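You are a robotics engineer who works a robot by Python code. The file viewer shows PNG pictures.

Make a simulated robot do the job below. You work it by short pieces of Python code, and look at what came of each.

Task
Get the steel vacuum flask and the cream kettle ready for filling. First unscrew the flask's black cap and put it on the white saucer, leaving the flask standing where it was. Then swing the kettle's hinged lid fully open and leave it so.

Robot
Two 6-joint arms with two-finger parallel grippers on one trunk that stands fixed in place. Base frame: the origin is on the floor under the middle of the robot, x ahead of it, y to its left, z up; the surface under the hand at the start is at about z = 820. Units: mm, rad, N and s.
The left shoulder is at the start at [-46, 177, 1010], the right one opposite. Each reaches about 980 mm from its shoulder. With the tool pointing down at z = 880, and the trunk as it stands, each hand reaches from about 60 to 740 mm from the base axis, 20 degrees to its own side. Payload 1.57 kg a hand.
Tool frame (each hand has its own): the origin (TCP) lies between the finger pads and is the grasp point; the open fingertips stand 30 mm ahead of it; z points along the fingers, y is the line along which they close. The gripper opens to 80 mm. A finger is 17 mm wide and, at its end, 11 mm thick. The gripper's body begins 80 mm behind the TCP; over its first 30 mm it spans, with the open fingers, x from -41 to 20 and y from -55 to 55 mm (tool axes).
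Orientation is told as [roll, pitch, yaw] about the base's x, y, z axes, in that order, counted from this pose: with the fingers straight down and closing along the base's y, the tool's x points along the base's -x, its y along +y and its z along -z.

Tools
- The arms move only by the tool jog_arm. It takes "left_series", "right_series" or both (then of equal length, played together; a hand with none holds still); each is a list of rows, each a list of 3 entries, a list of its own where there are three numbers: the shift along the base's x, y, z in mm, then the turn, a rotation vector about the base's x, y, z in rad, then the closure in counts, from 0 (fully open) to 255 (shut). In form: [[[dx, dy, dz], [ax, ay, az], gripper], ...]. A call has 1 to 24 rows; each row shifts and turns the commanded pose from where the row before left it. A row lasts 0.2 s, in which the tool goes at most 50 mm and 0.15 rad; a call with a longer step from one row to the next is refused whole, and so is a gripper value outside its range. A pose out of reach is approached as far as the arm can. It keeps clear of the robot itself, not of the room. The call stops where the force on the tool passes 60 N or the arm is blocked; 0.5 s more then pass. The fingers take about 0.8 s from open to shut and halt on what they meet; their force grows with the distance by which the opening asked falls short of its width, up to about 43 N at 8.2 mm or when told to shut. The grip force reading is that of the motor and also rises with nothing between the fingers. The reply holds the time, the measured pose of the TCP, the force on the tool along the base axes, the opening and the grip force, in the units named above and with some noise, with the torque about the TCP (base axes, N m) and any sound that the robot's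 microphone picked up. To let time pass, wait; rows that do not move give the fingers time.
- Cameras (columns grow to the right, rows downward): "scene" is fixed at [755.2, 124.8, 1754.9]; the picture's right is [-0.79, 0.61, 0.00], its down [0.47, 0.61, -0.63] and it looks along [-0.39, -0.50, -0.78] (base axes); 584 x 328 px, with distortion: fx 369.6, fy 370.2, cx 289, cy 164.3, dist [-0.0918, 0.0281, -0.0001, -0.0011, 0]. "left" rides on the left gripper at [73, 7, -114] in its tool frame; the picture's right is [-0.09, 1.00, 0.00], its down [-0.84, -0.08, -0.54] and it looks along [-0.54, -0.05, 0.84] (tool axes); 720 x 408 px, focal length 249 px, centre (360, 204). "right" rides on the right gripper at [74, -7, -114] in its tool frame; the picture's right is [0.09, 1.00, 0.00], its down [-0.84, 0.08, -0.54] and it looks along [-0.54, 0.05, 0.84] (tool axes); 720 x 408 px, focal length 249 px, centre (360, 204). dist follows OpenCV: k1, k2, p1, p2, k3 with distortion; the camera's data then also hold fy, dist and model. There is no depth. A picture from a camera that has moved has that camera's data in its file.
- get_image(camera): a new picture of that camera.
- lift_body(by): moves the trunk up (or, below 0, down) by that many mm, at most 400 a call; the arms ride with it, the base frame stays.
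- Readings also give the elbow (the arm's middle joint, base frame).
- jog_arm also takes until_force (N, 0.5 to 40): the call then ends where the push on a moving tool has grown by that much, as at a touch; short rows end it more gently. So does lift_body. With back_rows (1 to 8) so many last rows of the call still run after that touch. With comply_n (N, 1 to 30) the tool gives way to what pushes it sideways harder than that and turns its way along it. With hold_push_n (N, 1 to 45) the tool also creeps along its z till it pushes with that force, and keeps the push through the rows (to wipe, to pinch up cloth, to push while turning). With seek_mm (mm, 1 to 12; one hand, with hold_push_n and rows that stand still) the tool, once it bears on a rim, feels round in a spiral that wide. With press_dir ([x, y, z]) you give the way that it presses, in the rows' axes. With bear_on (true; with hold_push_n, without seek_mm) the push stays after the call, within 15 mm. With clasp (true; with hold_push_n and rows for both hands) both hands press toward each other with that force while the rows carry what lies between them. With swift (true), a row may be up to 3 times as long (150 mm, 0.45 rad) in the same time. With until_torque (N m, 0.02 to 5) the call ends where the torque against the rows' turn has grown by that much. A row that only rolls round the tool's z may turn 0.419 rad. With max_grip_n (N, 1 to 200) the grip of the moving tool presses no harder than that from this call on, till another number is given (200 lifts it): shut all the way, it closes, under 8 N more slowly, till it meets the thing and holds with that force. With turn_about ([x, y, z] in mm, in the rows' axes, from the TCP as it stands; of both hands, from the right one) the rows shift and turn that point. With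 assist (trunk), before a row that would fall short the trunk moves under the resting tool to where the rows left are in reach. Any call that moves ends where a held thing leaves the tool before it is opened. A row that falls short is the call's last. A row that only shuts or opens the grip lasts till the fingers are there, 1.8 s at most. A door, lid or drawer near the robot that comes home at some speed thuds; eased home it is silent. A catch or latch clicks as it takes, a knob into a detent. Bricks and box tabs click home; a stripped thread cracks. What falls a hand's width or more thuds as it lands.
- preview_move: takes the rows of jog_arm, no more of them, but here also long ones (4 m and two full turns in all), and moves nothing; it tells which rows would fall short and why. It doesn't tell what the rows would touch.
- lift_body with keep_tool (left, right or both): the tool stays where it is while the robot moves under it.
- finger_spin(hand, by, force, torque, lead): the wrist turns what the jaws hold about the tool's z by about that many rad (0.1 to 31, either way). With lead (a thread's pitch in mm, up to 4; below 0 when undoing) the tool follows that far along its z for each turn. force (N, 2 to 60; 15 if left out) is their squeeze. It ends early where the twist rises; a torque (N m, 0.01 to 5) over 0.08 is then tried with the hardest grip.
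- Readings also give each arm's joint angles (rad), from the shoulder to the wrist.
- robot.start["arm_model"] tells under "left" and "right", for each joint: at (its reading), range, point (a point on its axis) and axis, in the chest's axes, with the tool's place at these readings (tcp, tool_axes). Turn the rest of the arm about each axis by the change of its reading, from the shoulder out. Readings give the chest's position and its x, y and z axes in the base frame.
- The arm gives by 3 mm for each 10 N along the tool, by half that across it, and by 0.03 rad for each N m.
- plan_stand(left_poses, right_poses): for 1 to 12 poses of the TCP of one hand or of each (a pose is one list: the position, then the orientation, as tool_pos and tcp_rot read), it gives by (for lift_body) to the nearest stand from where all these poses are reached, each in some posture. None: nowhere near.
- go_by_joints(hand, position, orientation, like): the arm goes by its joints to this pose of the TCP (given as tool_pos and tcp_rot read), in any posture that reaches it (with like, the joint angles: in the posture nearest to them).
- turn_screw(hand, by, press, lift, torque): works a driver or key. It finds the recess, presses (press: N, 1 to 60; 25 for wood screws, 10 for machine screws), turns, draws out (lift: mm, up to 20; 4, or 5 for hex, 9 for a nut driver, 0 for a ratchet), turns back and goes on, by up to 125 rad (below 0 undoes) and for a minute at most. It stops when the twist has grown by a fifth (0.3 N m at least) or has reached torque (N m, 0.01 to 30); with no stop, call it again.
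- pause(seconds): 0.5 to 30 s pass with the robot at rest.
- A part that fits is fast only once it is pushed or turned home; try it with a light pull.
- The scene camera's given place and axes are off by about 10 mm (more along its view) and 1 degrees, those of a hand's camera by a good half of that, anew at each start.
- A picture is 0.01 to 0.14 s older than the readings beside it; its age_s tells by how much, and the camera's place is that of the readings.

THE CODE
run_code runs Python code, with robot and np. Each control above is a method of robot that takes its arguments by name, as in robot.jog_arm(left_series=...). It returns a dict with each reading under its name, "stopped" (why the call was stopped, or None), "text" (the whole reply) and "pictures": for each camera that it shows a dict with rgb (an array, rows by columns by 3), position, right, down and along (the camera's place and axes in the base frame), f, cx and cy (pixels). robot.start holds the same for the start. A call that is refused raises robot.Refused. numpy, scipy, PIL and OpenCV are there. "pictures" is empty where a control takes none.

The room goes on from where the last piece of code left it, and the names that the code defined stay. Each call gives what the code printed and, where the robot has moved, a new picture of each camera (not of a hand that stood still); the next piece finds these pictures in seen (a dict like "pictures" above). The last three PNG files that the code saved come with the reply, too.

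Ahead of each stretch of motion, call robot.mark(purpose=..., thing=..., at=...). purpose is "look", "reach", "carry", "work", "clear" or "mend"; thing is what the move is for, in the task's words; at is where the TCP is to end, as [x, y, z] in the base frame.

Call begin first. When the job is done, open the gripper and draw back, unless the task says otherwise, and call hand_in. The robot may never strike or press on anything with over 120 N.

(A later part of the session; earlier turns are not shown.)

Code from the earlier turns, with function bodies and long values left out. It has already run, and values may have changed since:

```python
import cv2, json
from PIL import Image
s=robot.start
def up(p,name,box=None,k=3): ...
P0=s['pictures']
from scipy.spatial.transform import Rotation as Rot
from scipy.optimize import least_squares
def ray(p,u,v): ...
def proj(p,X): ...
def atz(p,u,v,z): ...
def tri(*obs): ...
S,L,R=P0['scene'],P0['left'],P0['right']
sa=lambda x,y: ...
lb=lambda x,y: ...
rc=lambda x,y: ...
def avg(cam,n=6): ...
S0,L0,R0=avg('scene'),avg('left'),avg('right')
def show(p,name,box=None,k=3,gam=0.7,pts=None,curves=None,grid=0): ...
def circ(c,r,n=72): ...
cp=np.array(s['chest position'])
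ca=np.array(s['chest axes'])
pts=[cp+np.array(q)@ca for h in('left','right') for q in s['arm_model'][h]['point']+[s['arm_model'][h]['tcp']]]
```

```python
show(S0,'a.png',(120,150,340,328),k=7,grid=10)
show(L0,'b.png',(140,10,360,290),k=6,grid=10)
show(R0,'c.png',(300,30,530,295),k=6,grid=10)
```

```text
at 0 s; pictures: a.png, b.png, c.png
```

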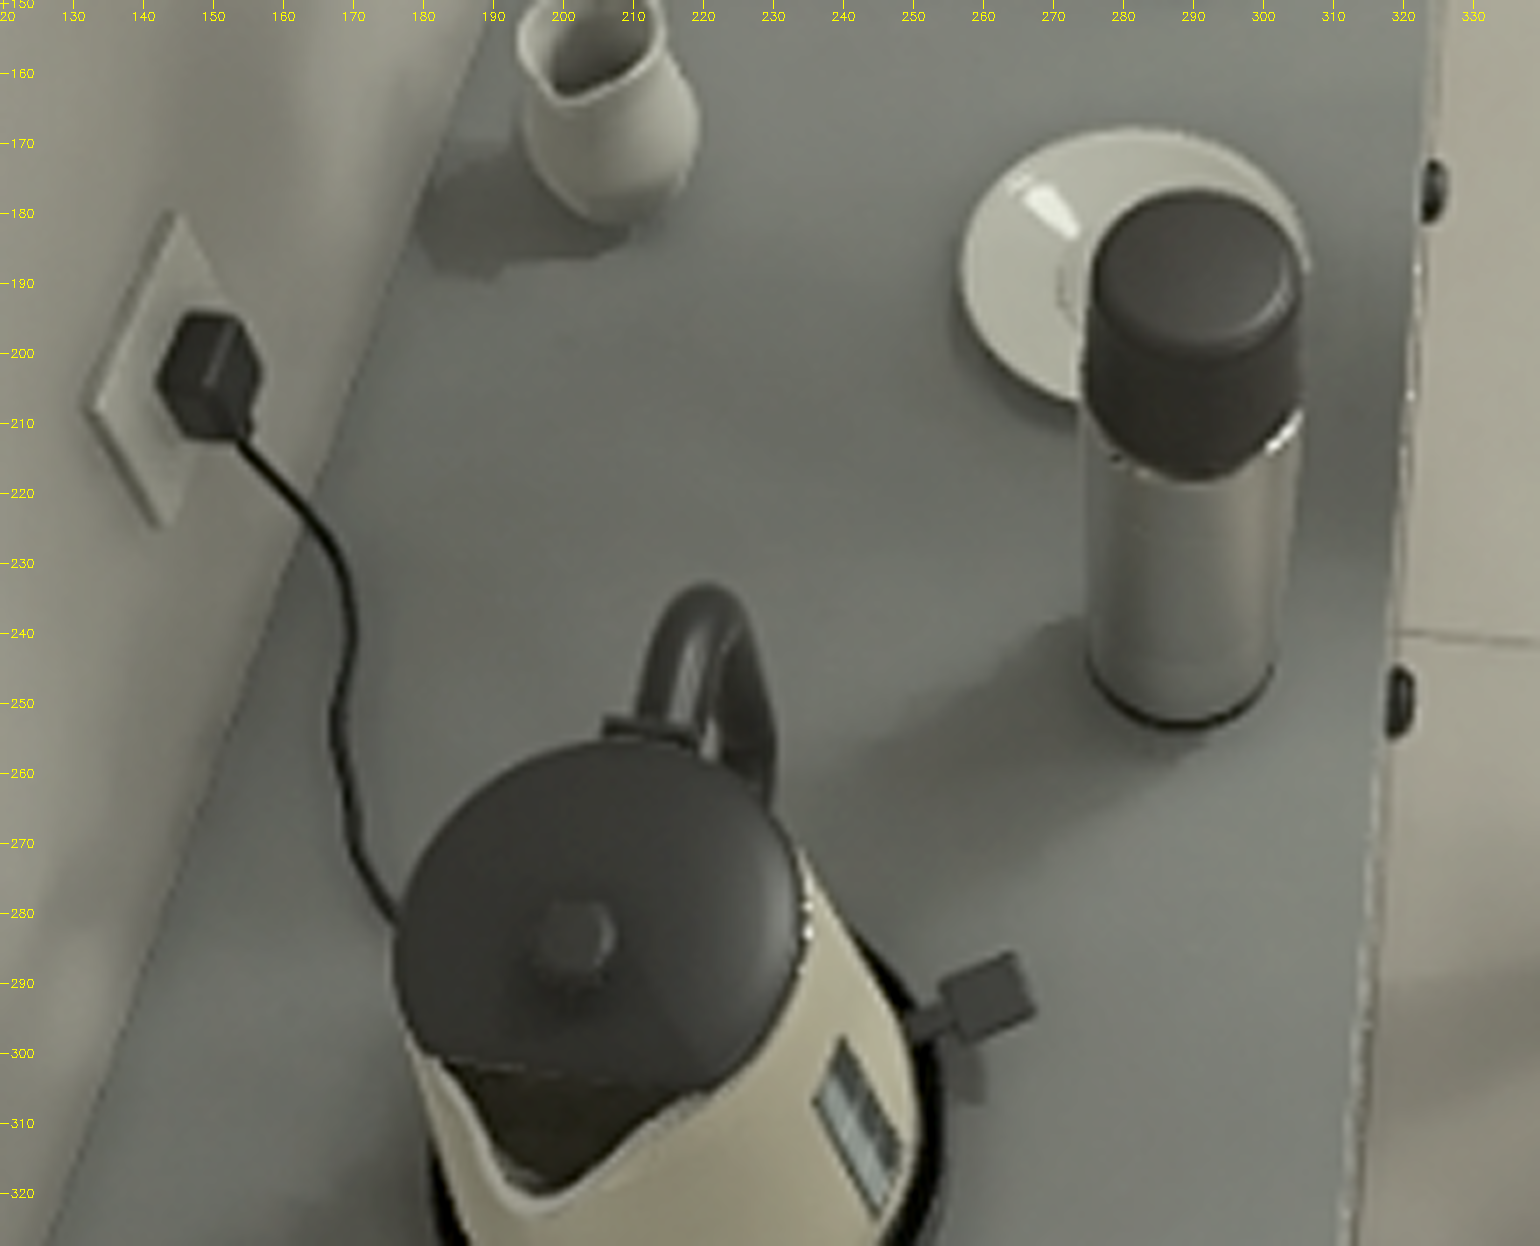

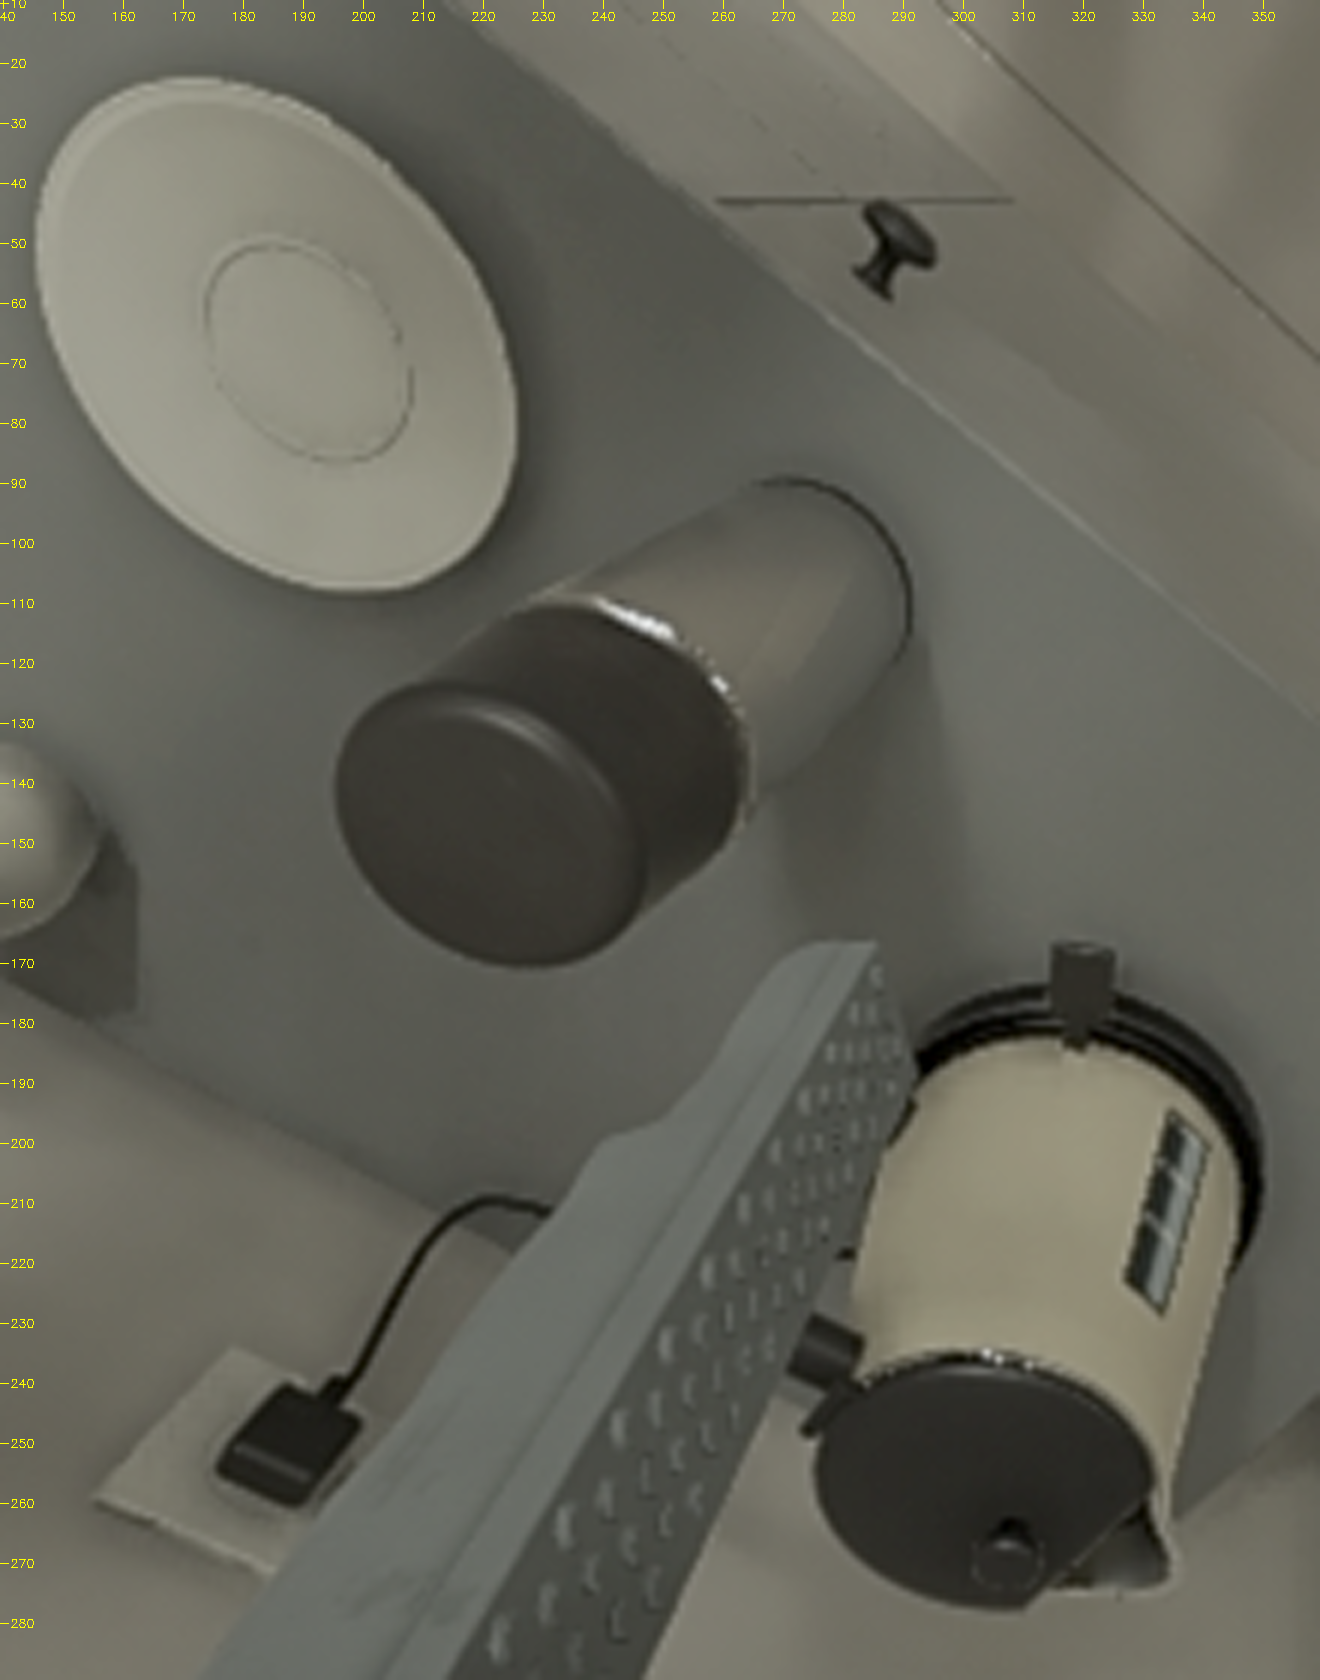

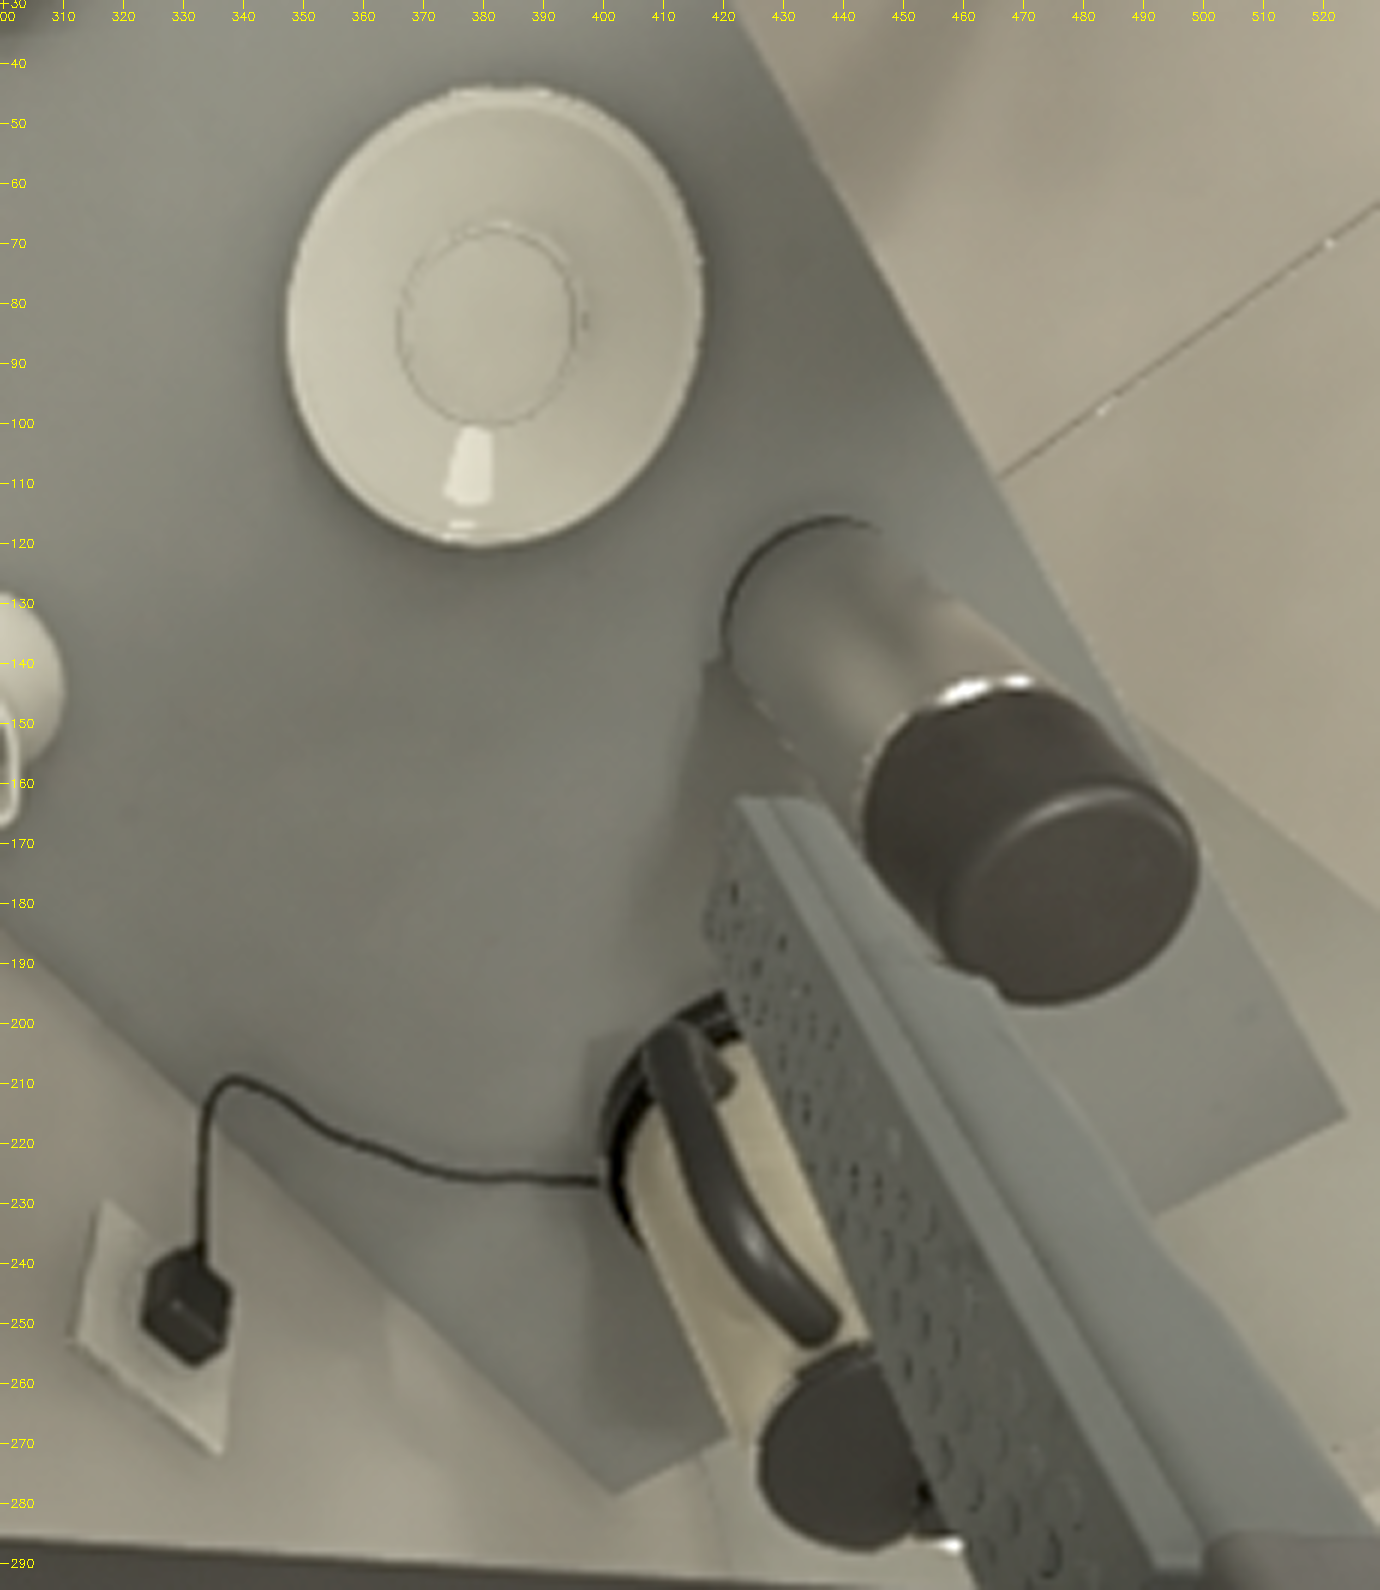

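```python
IM={'S0':('scene',S0),'L0':('left',L0),'R0':('right',R0)}
Rd=np.diag([-1.,1,-1])
def Rm(rpy):return Rot.from_euler('xyz',rpy).as_matrix()@Rd
def rpy(Rt):return Rot.from_matrix(Rt@Rd).as_euler('xyz')
def pose(r,h):return np.array(r[h+'_tool_pos'],float),Rm(r[h+'_tcp_rot'])
def corr(p,d):
    A=np.c_[p['right'],p['down'],p['along']];u,_,vt=np.linalg.svd(A);A=u@vt
    B=A@Rot.from_rotvec(np.array(d[3:])/1000).as_matrix()
    q=dict(p);q['position']=p['position']+A@d[:3];q['right'],q['down'],q['along']=B.T;return q
def Z(x0,y0,k):return lambda *a:[(x0+(x+.5)/k-.5,y0+(y+.5)/k-.5) for x,y in zip(a[::2],a[1::2])]
za,zb,zc=Z(120,150,7),Z(140,10,6),Z(300,30,6);z3=Z(0,0,3);z2=Z(0,0,2)
V={'scene':np.zeros(6),'left':np.zeros(6),'right':np.zeros(6),
 'fl':[441,-242],'flb':[822,35],'capb':[1015,34],'capt':[1068,32],'sau':[349,-390],'saur':[838,75],'saui':[826,33],
 'lid':[715,-200,1015,62],'p1':[690,-520,1010],'p2':[750,-460,1010],'p3':[690,-520,920],'plug':[717,-487,966],'knob':[724,-192,1041],
 'w1':[670,-140,900],'w2':[670,-140,900],'w3':[670,-140,950],'w4':[670,-140,950],'t1':[200,300],'t2':[200,900],'spg':[1400,900,900],'hinge':[665,-239,1026],
 'tip':[7,-7,30],'sc':[20,-90,30,16],'edge':[0.785,-397,820]}
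V={k:np.array(v,float) for k,v in V.items()}
PT=[];CI=[];LN=[]   # (image, func(V)->X, uv)
def pt(im,name,uv):PT.append((im,(lambda V:V[name]) if isinstance(name,str) else name,np.array(uv[0])))
def ci(im,f,uvs):CI.append((im,f,np.array(uvs)))
C=lambda a,b:(lambda V:np.r_[V[a],V[b]])
pt('S0','p1',za(177,213));pt('L0','p1',zb(95,1497));pt('R0','p1',zc(76,1338))
pt('S0','p2',za(93,408));pt('R0','p2',zc(222,1453))
pt('L0','p3',zb(234,1347));pt('R0','p3',zc(106,1200))
pt('S0','plug',za(208,376));pt('L0','plug',zb(288,1445));pt('R0','plug',zc(187,1306))
pt('S0','knob',za(574,935));pt('L0','knob',zb(1006,1562))
pt('S0','hinge',za(652,729));pt('L0','hinge',zb(829,1411))
pt('S0','w1',za(843,1036));pt('L0','w1',zb(1124,1282))
pt('S0','w2',za(812,1102));pt('L0','w2',zb(1163,1317))
pt('S0','w3',za(905,1157));pt('L0','w3',zb(1172,1110))
pt('S0','w4',za(878,1222));pt('L0','w4',zb(1210,1145))
ci('S0',C('sau','saur'),za(960,270,985,195,1050,143,1135,127,1230,150,1290,205,985,340,1050,392))
ci('L0',C('sau','saur'),zb(35,240,70,130,190,76,330,122,450,240,517,420,480,535,360,592,220,548,100,425))
ci('R0',C('sau','saur'),zc(286,325,330,185,420,103,505,85,630,128,703,290,660,440,570,522,480,546,350,480))
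ci('L0',C('sau','saui'),zb(205,315,225,262,275,241,350,270,400,335,411,385,390,442,338,463,270,440,225,390))
ci('R0',C('sau','saui'),zc(398,330,425,262,495,230,555,260,576,320,550,395,490,425,425,400))
ci('S0',C('fl','flb'),za(1090,672,1125,715,1180,731,1235,716,1271,672))
ci('L0',C('fl','flb'),zb(760,482,795,479,850,500,895,550,912,605,905,645))
ci('R0',C('fl','flb'),zc(722,640,735,580,780,532,835,515,872,524))
ci('S0',C('fl','capb'),za(1090,412,1130,460,1190,481,1250,463,1292,413))
ci('L0',C('fl','capb'),zb(530,607,580,603,650,638,710,692,742,765,735,825))
ci('R0',C('fl','capb'),zc(864,830,880,760,930,712,1000,689,1060,695))
ci('S0',C('fl','capt'),za(1094,262,1130,210,1198,188,1265,210,1298,262))
ci('L0',C('fl','capt'),zb(385,697,345,740,334,795,365,875,440,943,530,968,600,950))
ci('R0',C('fl','capt'),zc(1180,808,1199,865,1175,935,1110,988,1040,1005))
ci('S0',lambda V:V['lid'],za(394,960,420,865,490,785,570,745,720,762,780,830,803,920,785,1005,735,1072,410,1030))
ci('L0',lambda V:V['lid'],zb(815,1470,845,1540,920,1595,1000,1610,1152,1480,1120,1415,1050,1372,970,1360,890,1375))
ci('R0',lambda V:V['lid'],zc(758,1470,775,1405,790,1525,860,1551))
pt('L0',lambda V:np.r_[V['t2'],0],z2(1231,152));pt('R0',lambda V:np.r_[V['t2'],0],z2(1270,285))
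pt('L0','spg',z2(1155,620));pt('R0','spg',z2(1216,677))
del V['t1']
def toolpt(r,h,f):
    p,Rt=pose(r,h);return lambda V:p+Rt@np.array(f(V))
pt('L0',toolpt(s,'left',lambda V:[V['tip'][0],-40,V['tip'][2]]),zb(877,942));pt('L0',toolpt(s,'left',lambda V:[V['tip'][1],-40,V['tip'][2]]),zb(918,1078))
pt('L0',toolpt(s,'left',lambda V:[V['tip'][0],40,V['tip'][2]]),z2(835,312))
pt('R0',toolpt(s,'right',lambda V:[V['tip'][0],40,V['tip'][2]]),zc(736,797));pt('R0',toolpt(s,'right',lambda V:[V['tip'][1],40,V['tip'][2]]),zc(703,932))
pt('R0',toolpt(s,'right',lambda V:[V['tip'][0],-40,V['tip'][2]]),z2(589,301))
for im,h,c in(('L0','left',[(325,720),(471,712),(848,692),(1011,685)]),('R0','right',[(406,629),(559,637),(908,655),(1043,663)])):
    for (sg,i),uv in zip([(-1,2),(-1,3),(1,3),(1,2)],c):
        pt(im,toolpt(s,h,lambda V,sg=sg,i=i:[V['sc'][0],sg*V['sc'][i],V['sc'][1]]),z2(*uv))
def edge(V):
    a,d,z=V['edge'];t=np.array([np.cos(a),np.sin(a),0]);return np.array([-t[1]*d,t[0]*d,z]),t
LN+=[('S0',edge,np.array(za(1415,270,1345,1200)+z3(993,110))),('L0',edge,np.array(zb(490,45,850,335,1300,705))),('R0',edge,np.array(zc(745,25,1000,480,1346,1113)))]
PRI=[lambda V:V['scene']/[10,10,15,17,17,17],lambda V:V['left']/[5,5,6,9,9,9],lambda V:V['right']/[5,5,6,9,9,9],
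 lambda V:(V['tip']-[8,-8,30])/1.,lambda V:[(V['tip'][0]+V['tip'][1])/.5,(V['edge'][2]-820)/5,(V['flb'][0]-V['edge'][2]-1)/1]]
def rays(p,uvs):
    if 'dist' in p:
        K=np.array([[p['f'],0,p['cx']],[0,p['fy'],p['cy']],[0,0,1.]]);xy=cv2.undistortPoints(np.array(uvs,float)[:,None],K,np.array(p['dist']))[:,0]
    else: xy=(np.array(uvs)-[p['cx'],p['cy']])/p['f']
    d=xy[:,:1]*p['right']+xy[:,1:]*p['down']+p['along'];return d/np.linalg.norm(d,axis=1)[:,None]
def resid(V,det=False):
    cam={k:corr(p,V[c]) for k,(c,p) in IM.items()};out=[]
    for im,f,uv in PT:out.append(proj(cam[im],f(V))[0]-uv)
    for im,f,uvs in CI:
        p=cam[im];c=f(V);d=rays(p,uvs);o=p['position']
        def g(d):X=o+d*((c[2]-o[2])/d[:,2])[:,None];return np.linalg.norm(X[:,:2]-c[:2],axis=1)-c[3]
        g0=g(d);gx=(g(rays(p,uvs+[.1,0]))-g0)*10;gy=(g(rays(p,uvs+[0,.1]))-g0)*10
        out.append(g0/np.hypot(gx,gy))
    for im,f,uvs in LN:
        p=cam[im];l=f(V);a,t=l[:2];n=np.cross(a-p['position'],t);D=np.linalg.norm(n);n/=D
        d=rays(p,uvs);e=d@n
        if len(l)>2:e=np.abs(e)-l[2]/D*np.linalg.norm(np.cross(d,t),axis=1)
        out.append(e*p['f'])
    if det:return out
    return np.concatenate([o/0.6 for o in out]+[np.array(f(V),float) for f in PRI])
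def solve(pr=None):
    global V,CAM
    ks=list(V);ix=np.cumsum([0]+[len(V[k]) for k in ks])
    un=lambda x:{k:x[a:b] for k,a,b in zip(ks,ix,ix[1:])}
    r=least_squares(lambda x:resid(un(x)),np.concatenate([np.array(V[k],float) for k in ks]),loss='soft_l1',f_scale=2,x_scale='jac',max_nfev=40)
    V=un(r.x);sd=un(np.sqrt(np.diag(np.linalg.pinv(r.jac.T@r.jac))))
    for k in pr or ks:print(k,V[k].round(1 if k!='edge' else 3),'+-',sd[k].round(1))
    CAM={k:corr(p,V[c]) for k,(c,p) in IM.items()}
    print('cost',r.cost,[(i,(PT+CI+LN)[i][0],float(np.abs(o).max().round(1))) for i,o in enumerate(resid(V,True)) if np.abs(o).max()>1.2])
solve()
```

```text
scene [ 1.4  0.5  1.3 -8.5 23.9 -0.9] +- [3.1 3.3 2.8 3.5 3.3 3.4]
left [ 4.8  3.5  3.  -1.   3.   3.8] +- [0.3 0.7 1.1 2.6 1.7 1.5]
right [-2.3  6.9 -0.4 -0.4 16.2 -5.6] +- [0.2 0.7 1.1 2.5 1.6 1.8]
fl [ 446.6 -234.6] +- [0.8 0.6]
flb [820.8  38.1] +- [2.5 0.6]
capb [1013.9   36.8] +- [2.3 0.7]
capt [1075.1   33.7] +- [1.5 0.5]
sau [ 355.  -383.8] +- [1.2 0.7]
saur [835.1  75.1] +- [1.8 0.3]
saui [820.5  33.2] +- [1.9 0.3]
lid [ 704.3 -184.1 1031.1   58.6] +- [1.3 1.  1.8 0.4]
p1 [ 689.1 -505.9 1017.9] +- [1.7 1.6 2.2]
p2 [ 746.6 -448.4 1017.2] +- [1.9 1.7 2.5]
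p3 [ 688.4 -505.9  936. ] +- [2.5 2.  3. ]
plug [ 707.3 -467.8  976.5] +- [1.8 1.6 2.3]
knob [ 712.7 -175.3 1056.7] +- [1.7 1.4 2.5]
w1 [ 660.  -134.5  976.8] +- [1.6 1.4 2.9]
w2 [ 678.3 -123.7  975.5] +- [1.7 1.4 2.9]
w3 [ 653.7 -124.5  868.2] +- [1.8 1.6 3.7]
w4 [ 672.7 -112.   867.8] +- [1.8 1.5 3.7]
t2 [ 603.9 1240.5] +- [4.6 4.3]
spg [1122.   592.2  919.6] +- [10.1  9.1  6.4]
hinge [ 660.2 -226.4 1034.8] +- [1.6 1.5 2.6]
tip [ 8.  -7.9 29.4] +- [0.3 0.3 1. ]
sc [ 19.6 -87.4  32.6  17.9] +- [1.1 1.2 0.7 0.4]
edge [   0.789 -400.578  819.605] +- [0.  1.2 2.5]
cost 33.24241651100763 []
at 0 s; pictures: none, as the robot has not moved
```

```python
def Rside(head,down):
    return Rot.from_euler('z',head).as_matrix()@Rot.from_euler('y',-(np.pi/2-down)).as_matrix()@Rd
def ease(n,a=0.2):
    t=(np.arange(n)+.5)/n;v=np.minimum(1,np.minimum(t,1-t)/a);return np.r_[0,np.cumsum(v)/v.sum()]
def rows_from(poses,g):
    gs=g if hasattr(g,'__len__') else [g]*(len(poses)-1)
    return [[(b[0]-a[0]).tolist(),Rot.from_matrix(b[1]@a[1].T).as_rotvec().tolist(),int(k)] for a,b,k in zip(poses,poses[1:],gs)]
def line(a,b,n,via=None,acc=0.2):
    w=Rot.from_matrix(b[1]@a[1].T).as_rotvec();out=[]
    for t in ease(n,acc):
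        p=a[0]+(b[0]-a[0])*t if via is None else (1-t)**2*a[0]+2*t*(1-t)*np.array(via)+t*t*b[0]
        out.append((p,Rot.from_rotvec(w*t).as_matrix()@a[1]))
    return out
def mx(rows):return max(np.linalg.norm(r[0]) for r in rows),max(np.linalg.norm(r[1]) for r in rows)
def ik(h,p,Rt,r=None):
    r=r or last
    cp=np.array(r['chest position']);ca=np.array(r['chest axes']);sg=1 if h=='left' else -1
    Rc=ca@Rt;w=ca@(p-220*Rt[:,2]-cp);sh=np.array([30,sg*176.6,0]);d=w-sh
    hd=np.arctan2(d[1],d[0]);x=np.hypot(d[0],d[1])-100;z=d[2];D=np.hypot(x,z);L1,L2=343.2,316.8
    if D>L1+L2:return None
    a=np.arctan2(x,z);q2=a-np.arccos((L1**2+D*D-L2**2)/(2*L1*D));q4=a+np.arccos((L2**2+D*D-L1**2)/(2*L2*D))
    M=Rot.from_euler('z',-hd).as_matrix()@Rc;zz=M[:,2]
    q6=np.arccos(zz[0]);ro=np.arctan2(zz[1],-zz[2])
    N=(Rot.from_euler('x',ro).as_matrix()@Rot.from_euler('y',q6-np.pi/2).as_matrix()@Rd).T@M;q7=np.arctan2(N[1,0],N[0,0])
    return np.array([sg*hd,q2,0,q4,-sg*ro,q6,-sg*q7])
last=s
print(ik('left',*pose(s,'left')),ik('right',*pose(s,'right')))
RL=Rside(np.radians(-65),np.radians(15))
GL=np.r_[V['fl'],930.];preL=GL-105*RL[:,2]
RR=Rm([0,0,-2.8]);preR=np.r_[V['fl'],1140.]
pl=line(pose(s,'left'),(preL,RL),24);pr=line(pose(s,'right'),(preR,RR),24,via=[435,-260,1260])
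rl,rr=rows_from(pl,0),rows_from(pr,0)
print(mx(rl),mx(rr))
for i in range(0,25,4):print(ik('left',*pl[i]),ik('right',*pr[i]))
print(ik('left',GL,RL),ik('right',np.r_[V['fl'],1060.],RR))
print(robot.preview_move(left_series=rl,right_series=rr)['text'])
```

```text
[-0.518  0.451  0.     0.678 -0.062  1.462  0.52 ] [ 0.668  0.36   0.     0.669  0.076  1.472 -0.67 ]
(np.float64(18.146653047495775), np.float64(0.08720199806762086)) (np.float64(18.752208998301924), np.float64(0.14566600695269485))
[-0.518  0.451  0.     0.678 -0.062  1.462  0.52 ] [ 0.668  0.36   0.     0.669  0.076  1.472 -0.67 ]
[-0.525  0.217  0.     0.938 -0.053  1.344  0.443] [ 0.589  0.288  0.     0.746  0.068  1.466 -0.348]
[-0.523 -0.042  0.     1.282  0.018  1.07   0.216] [0.423 0.196 0.    0.88  0.05  1.457 0.393]
[-0.488 -0.162  0.     1.602  0.218  0.826 -0.131] [0.291 0.151 0.    1.008 0.035 1.452 1.108]
[-0.428 -0.113  0.     1.98   0.62   0.686 -0.665] [0.198 0.127 0.    1.144 0.025 1.448 1.784]
[-0.363  0.169  0.     2.428  1.106  0.725 -1.263] [0.142 0.114 0.    1.288 0.018 1.447 2.414]
[-0.34   0.347  0.     2.61   1.277  0.789 -1.477] [0.128 0.112 0.    1.353 0.016 1.446 2.671]
[-0.497  0.556  0.     2.553  1.219  0.64  -1.401] [0.125 0.12  0.    1.605 0.016 1.446 2.674]
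every row is in reach
at 0 s; pictures: scene
```

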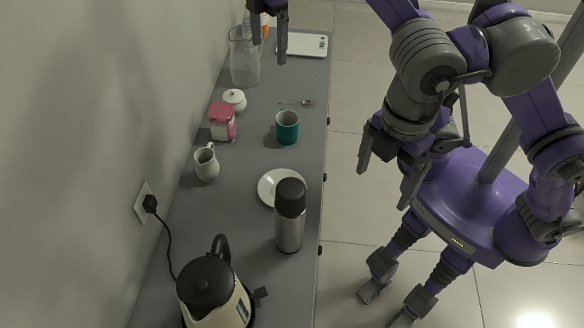

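```python
def rep(r,hs=('left','right')):
    global last
    last=r
    print('t',r['clock'],'stopped',r['stopped'])
    for h in hs:
        print(h,r[h+'_tool_pos'],r[h+'_tcp_rot'],'F',r[h+'_ft_force'],'M',r[h+'_moment'],'gap',r[h+'_finger_gap'],r[h+'_gripper_force'],'q',r[h+'_joint angles'])
    ex=[l for l in r['text'].split('\n') if not l.startswith(('left_','right_','clock','chest axes','trunk'))]
    print(ex);return r
robot.mark(purpose='reach',thing='steel vacuum flask and its black cap',at=GL.tolist())
r1=rep(robot.jog_arm(left_series=rl,right_series=rr))
CMD={'left':pl[-1],'right':pr[-1]}
print(preL,rpy(RL),preR)
S1,L1,R1=avg('scene'),avg('left'),avg('right')
def flc():return [circ(np.r_[V['fl'],V[k][0]],V[k][1]) for k in('flb','capb','capt')]
show(corr(L1,V['left']),'a.png',k=2,curves=flc(),grid=50)
show(corr(R1,V['right']),'b.png',(220,20,500,300),k=5,curves=flc(),grid=10)
```

```text
t 5.3 stopped None
left [402.4, -142.1, 955.9] [0.004, -1.314, -1.143] F [-0.2, -0.4, -0.1] M [0.0, 0.0, -0.02] gap 80.0 0.1 q [-0.339, 0.356, 0.0, 2.618, 1.283, 0.791, -1.484]
right [448.4, -233.7, 1139.2] [-0.002, -0.007, -2.8] F [0.7, 0.6, -0.5] M [-0.03, 0.02, 0.05] gap 79.9 0.1 q [0.126, 0.12, 0.0, 1.356, 0.014, 1.452, 2.674]
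["left joints allow a turn about the tool's z of: [1.396, -4.363]", "right joints allow a turn about the tool's z of: [0.349, -5.585]", 'chest position: [-74.7, -0.7, 1013.2]']
[ 403.763 -142.656  957.176] [ 0.    -1.309 -1.134] [ 446.626 -234.575 1140.   ]
at 5 s; pictures: scene, right, left, a.png, b.png
```

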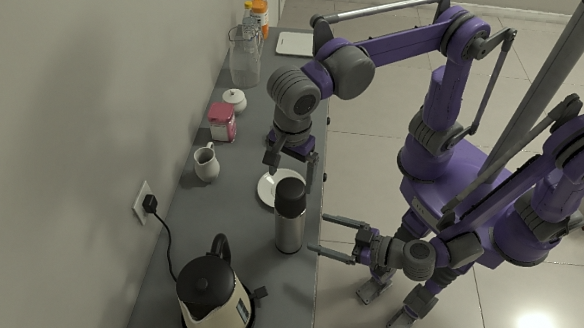

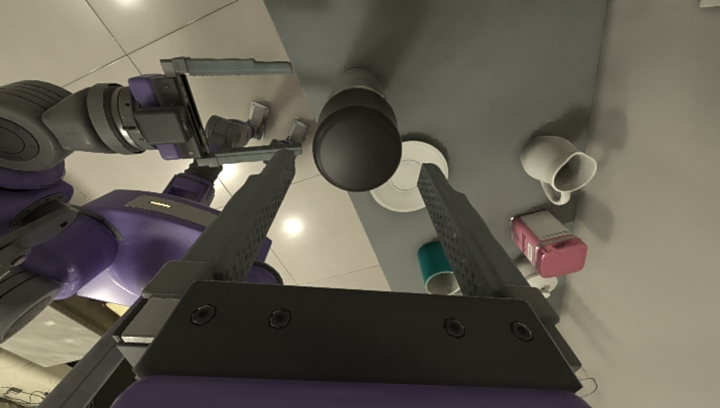

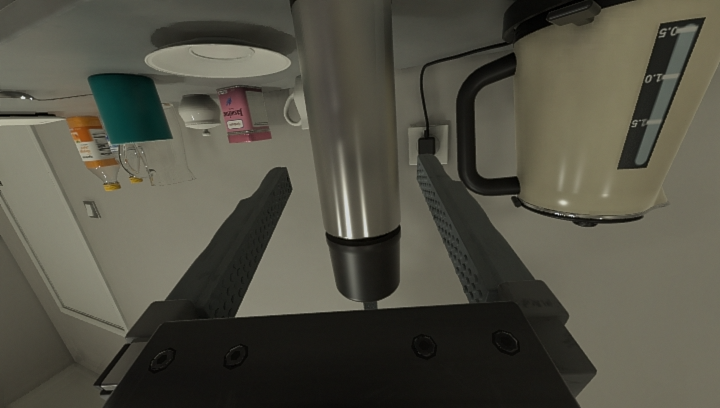

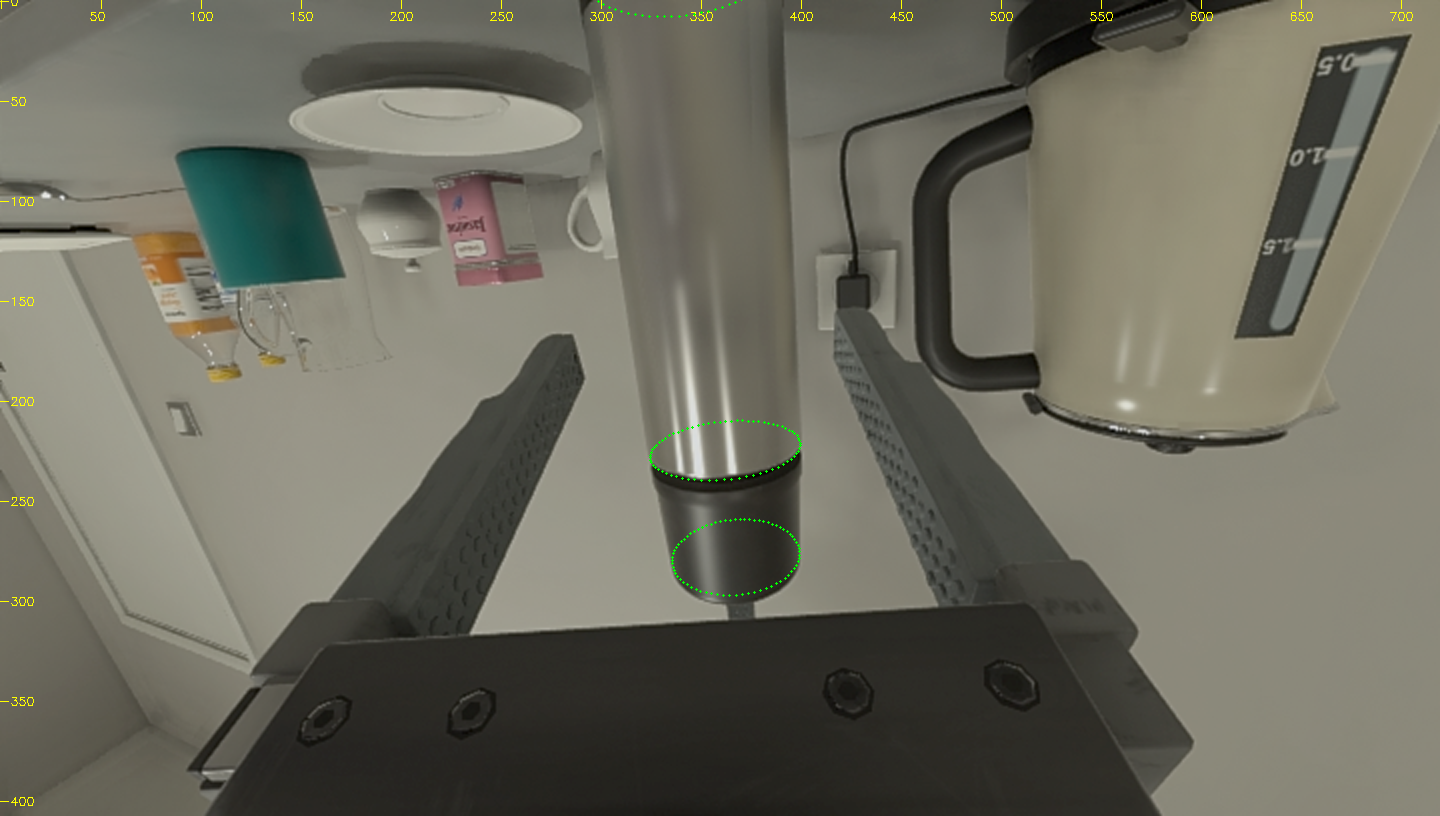

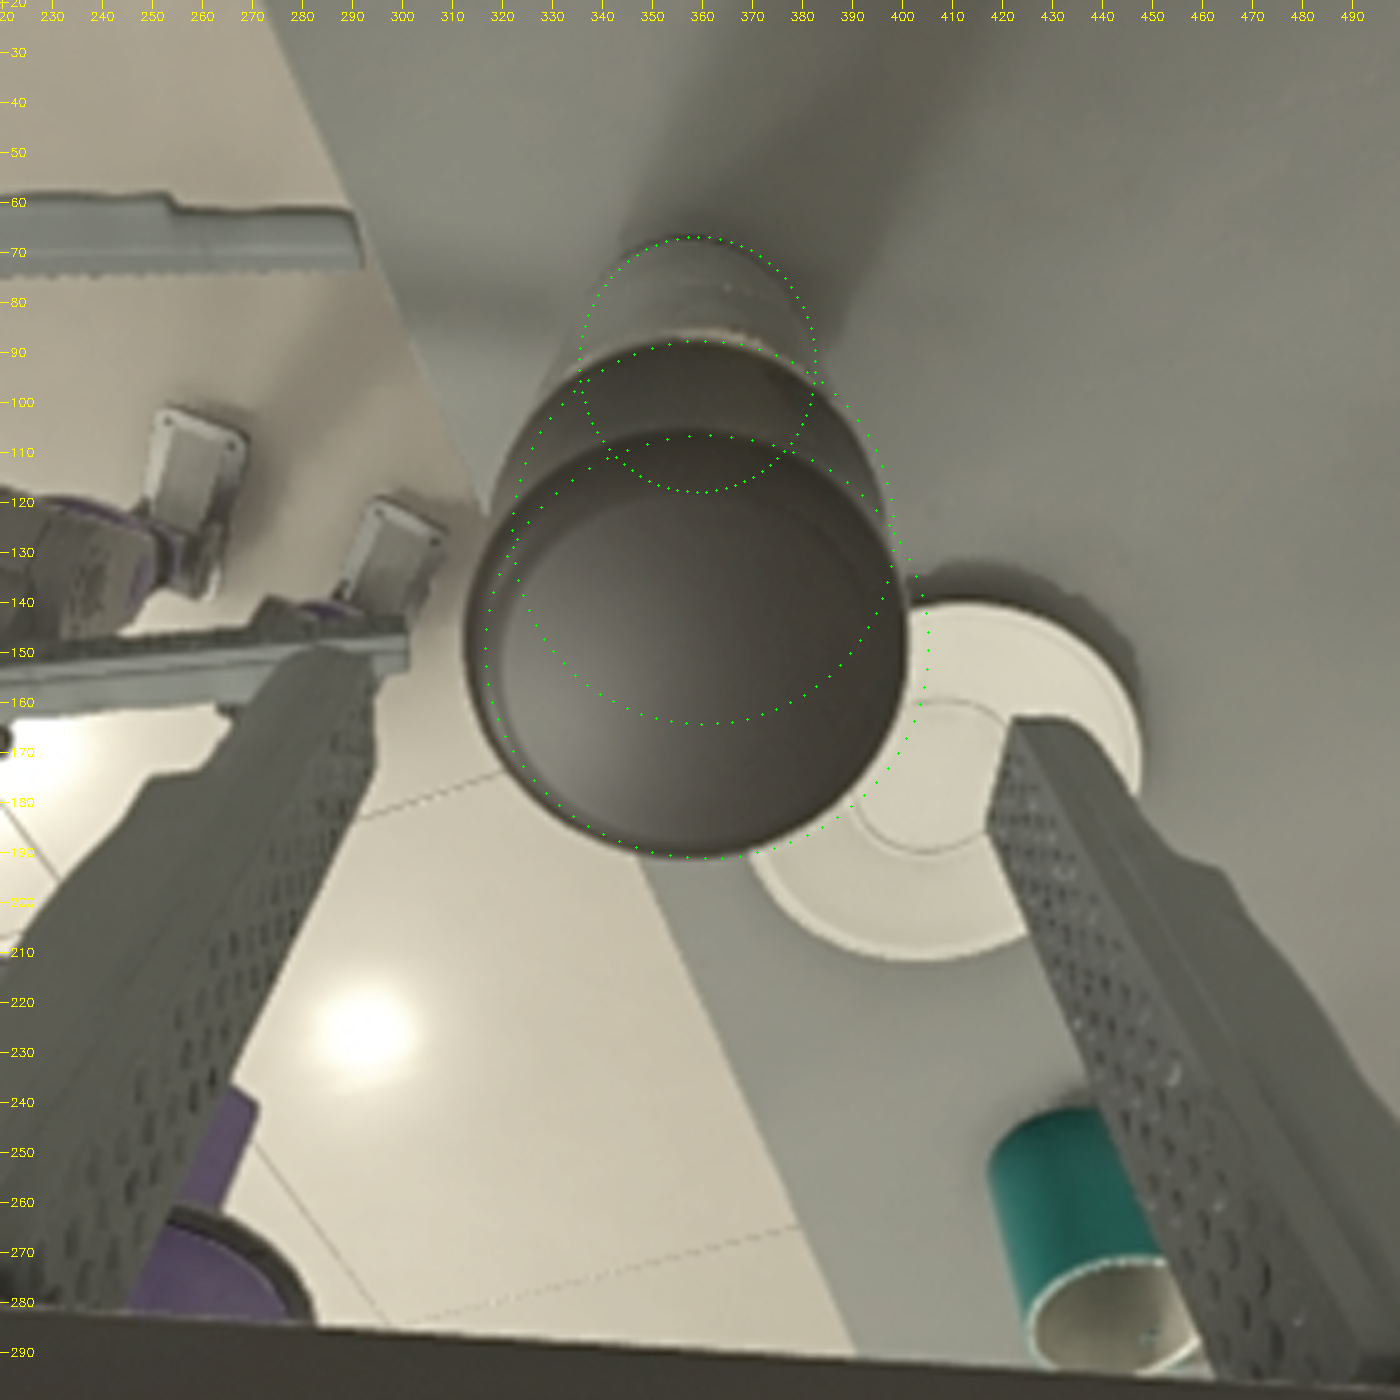

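```python
show(L1,'a.png',(280,0,420,320),k=5,grid=10)
show(L1,'b.png',(490,150,690,240),k=7,grid=10)
g=L1['rgb'].astype(float).mean(2)
for v in (20,60,100,140,170,200,220):
    print(v,'L',[(u,int(g[v,u])) for u in range(int(291+v*.15)-4,int(291+v*.15)+5)])
    print(v,'R',[(u,int(g[v,u])) for u in range(int(391+v*.04)-4,int(391+v*.04)+5)])
```

```text
20 L [(290, 69), (291, 69), (292, 67), (293, 52), (294, 53), (295, 54), (296, 54), (297, 55), (298, 56)]
20 R [(387, 40), (388, 39), (389, 38), (390, 36), (391, 38), (392, 69), (393, 67), (394, 65), (395, 65)]
60 L [(296, 85), (297, 85), (298, 89), (299, 95), (300, 88), (301, 84), (302, 80), (303, 76), (304, 73)]
60 R [(389, 40), (390, 40), (391, 39), (392, 41), (393, 56), (394, 82), (395, 80), (396, 79), (397, 79)]
100 L [(302, 135), (303, 137), (304, 131), (305, 68), (306, 59), (307, 62), (308, 62), (309, 64), (310, 65)]
100 R [(391, 59), (392, 56), (393, 52), (394, 53), (395, 74), (396, 91), (397, 90), (398, 89), (399, 89)]
140 L [(308, 104), (309, 107), (310, 104), (311, 81), (312, 75), (313, 75), (314, 74), (315, 73), (316, 73)]
140 R [(392, 66), (393, 63), (394, 62), (395, 60), (396, 62), (397, 79), (398, 87), (399, 85), (400, 84)]
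170 L [(312, 108), (313, 109), (314, 110), (315, 95), (316, 82), (317, 78), (318, 77), (319, 75), (320, 74)]
170 R [(393, 65), (394, 62), (395, 58), (396, 54), (397, 57), (398, 74), (399, 88), (400, 88), (401, 87)]
200 L [(317, 110), (318, 111), (319, 109), (320, 88), (321, 80), (322, 78), (323, 74), (324, 72), (325, 71)]
200 R [(395, 68), (396, 69), (397, 69), (398, 71), (399, 78), (400, 92), (401, 95), (402, 94), (403, 94)]
220 L [(320, 109), (321, 110), (322, 108), (323, 89), (324, 82), (325, 77), (326, 75), (327, 72), (328, 71)]
220 R [(395, 72), (396, 73), (397, 75), (398, 75), (399, 77), (400, 86), (401, 104), (402, 105), (403, 104)]
at 5 s; pictures: a.png, b.png
```

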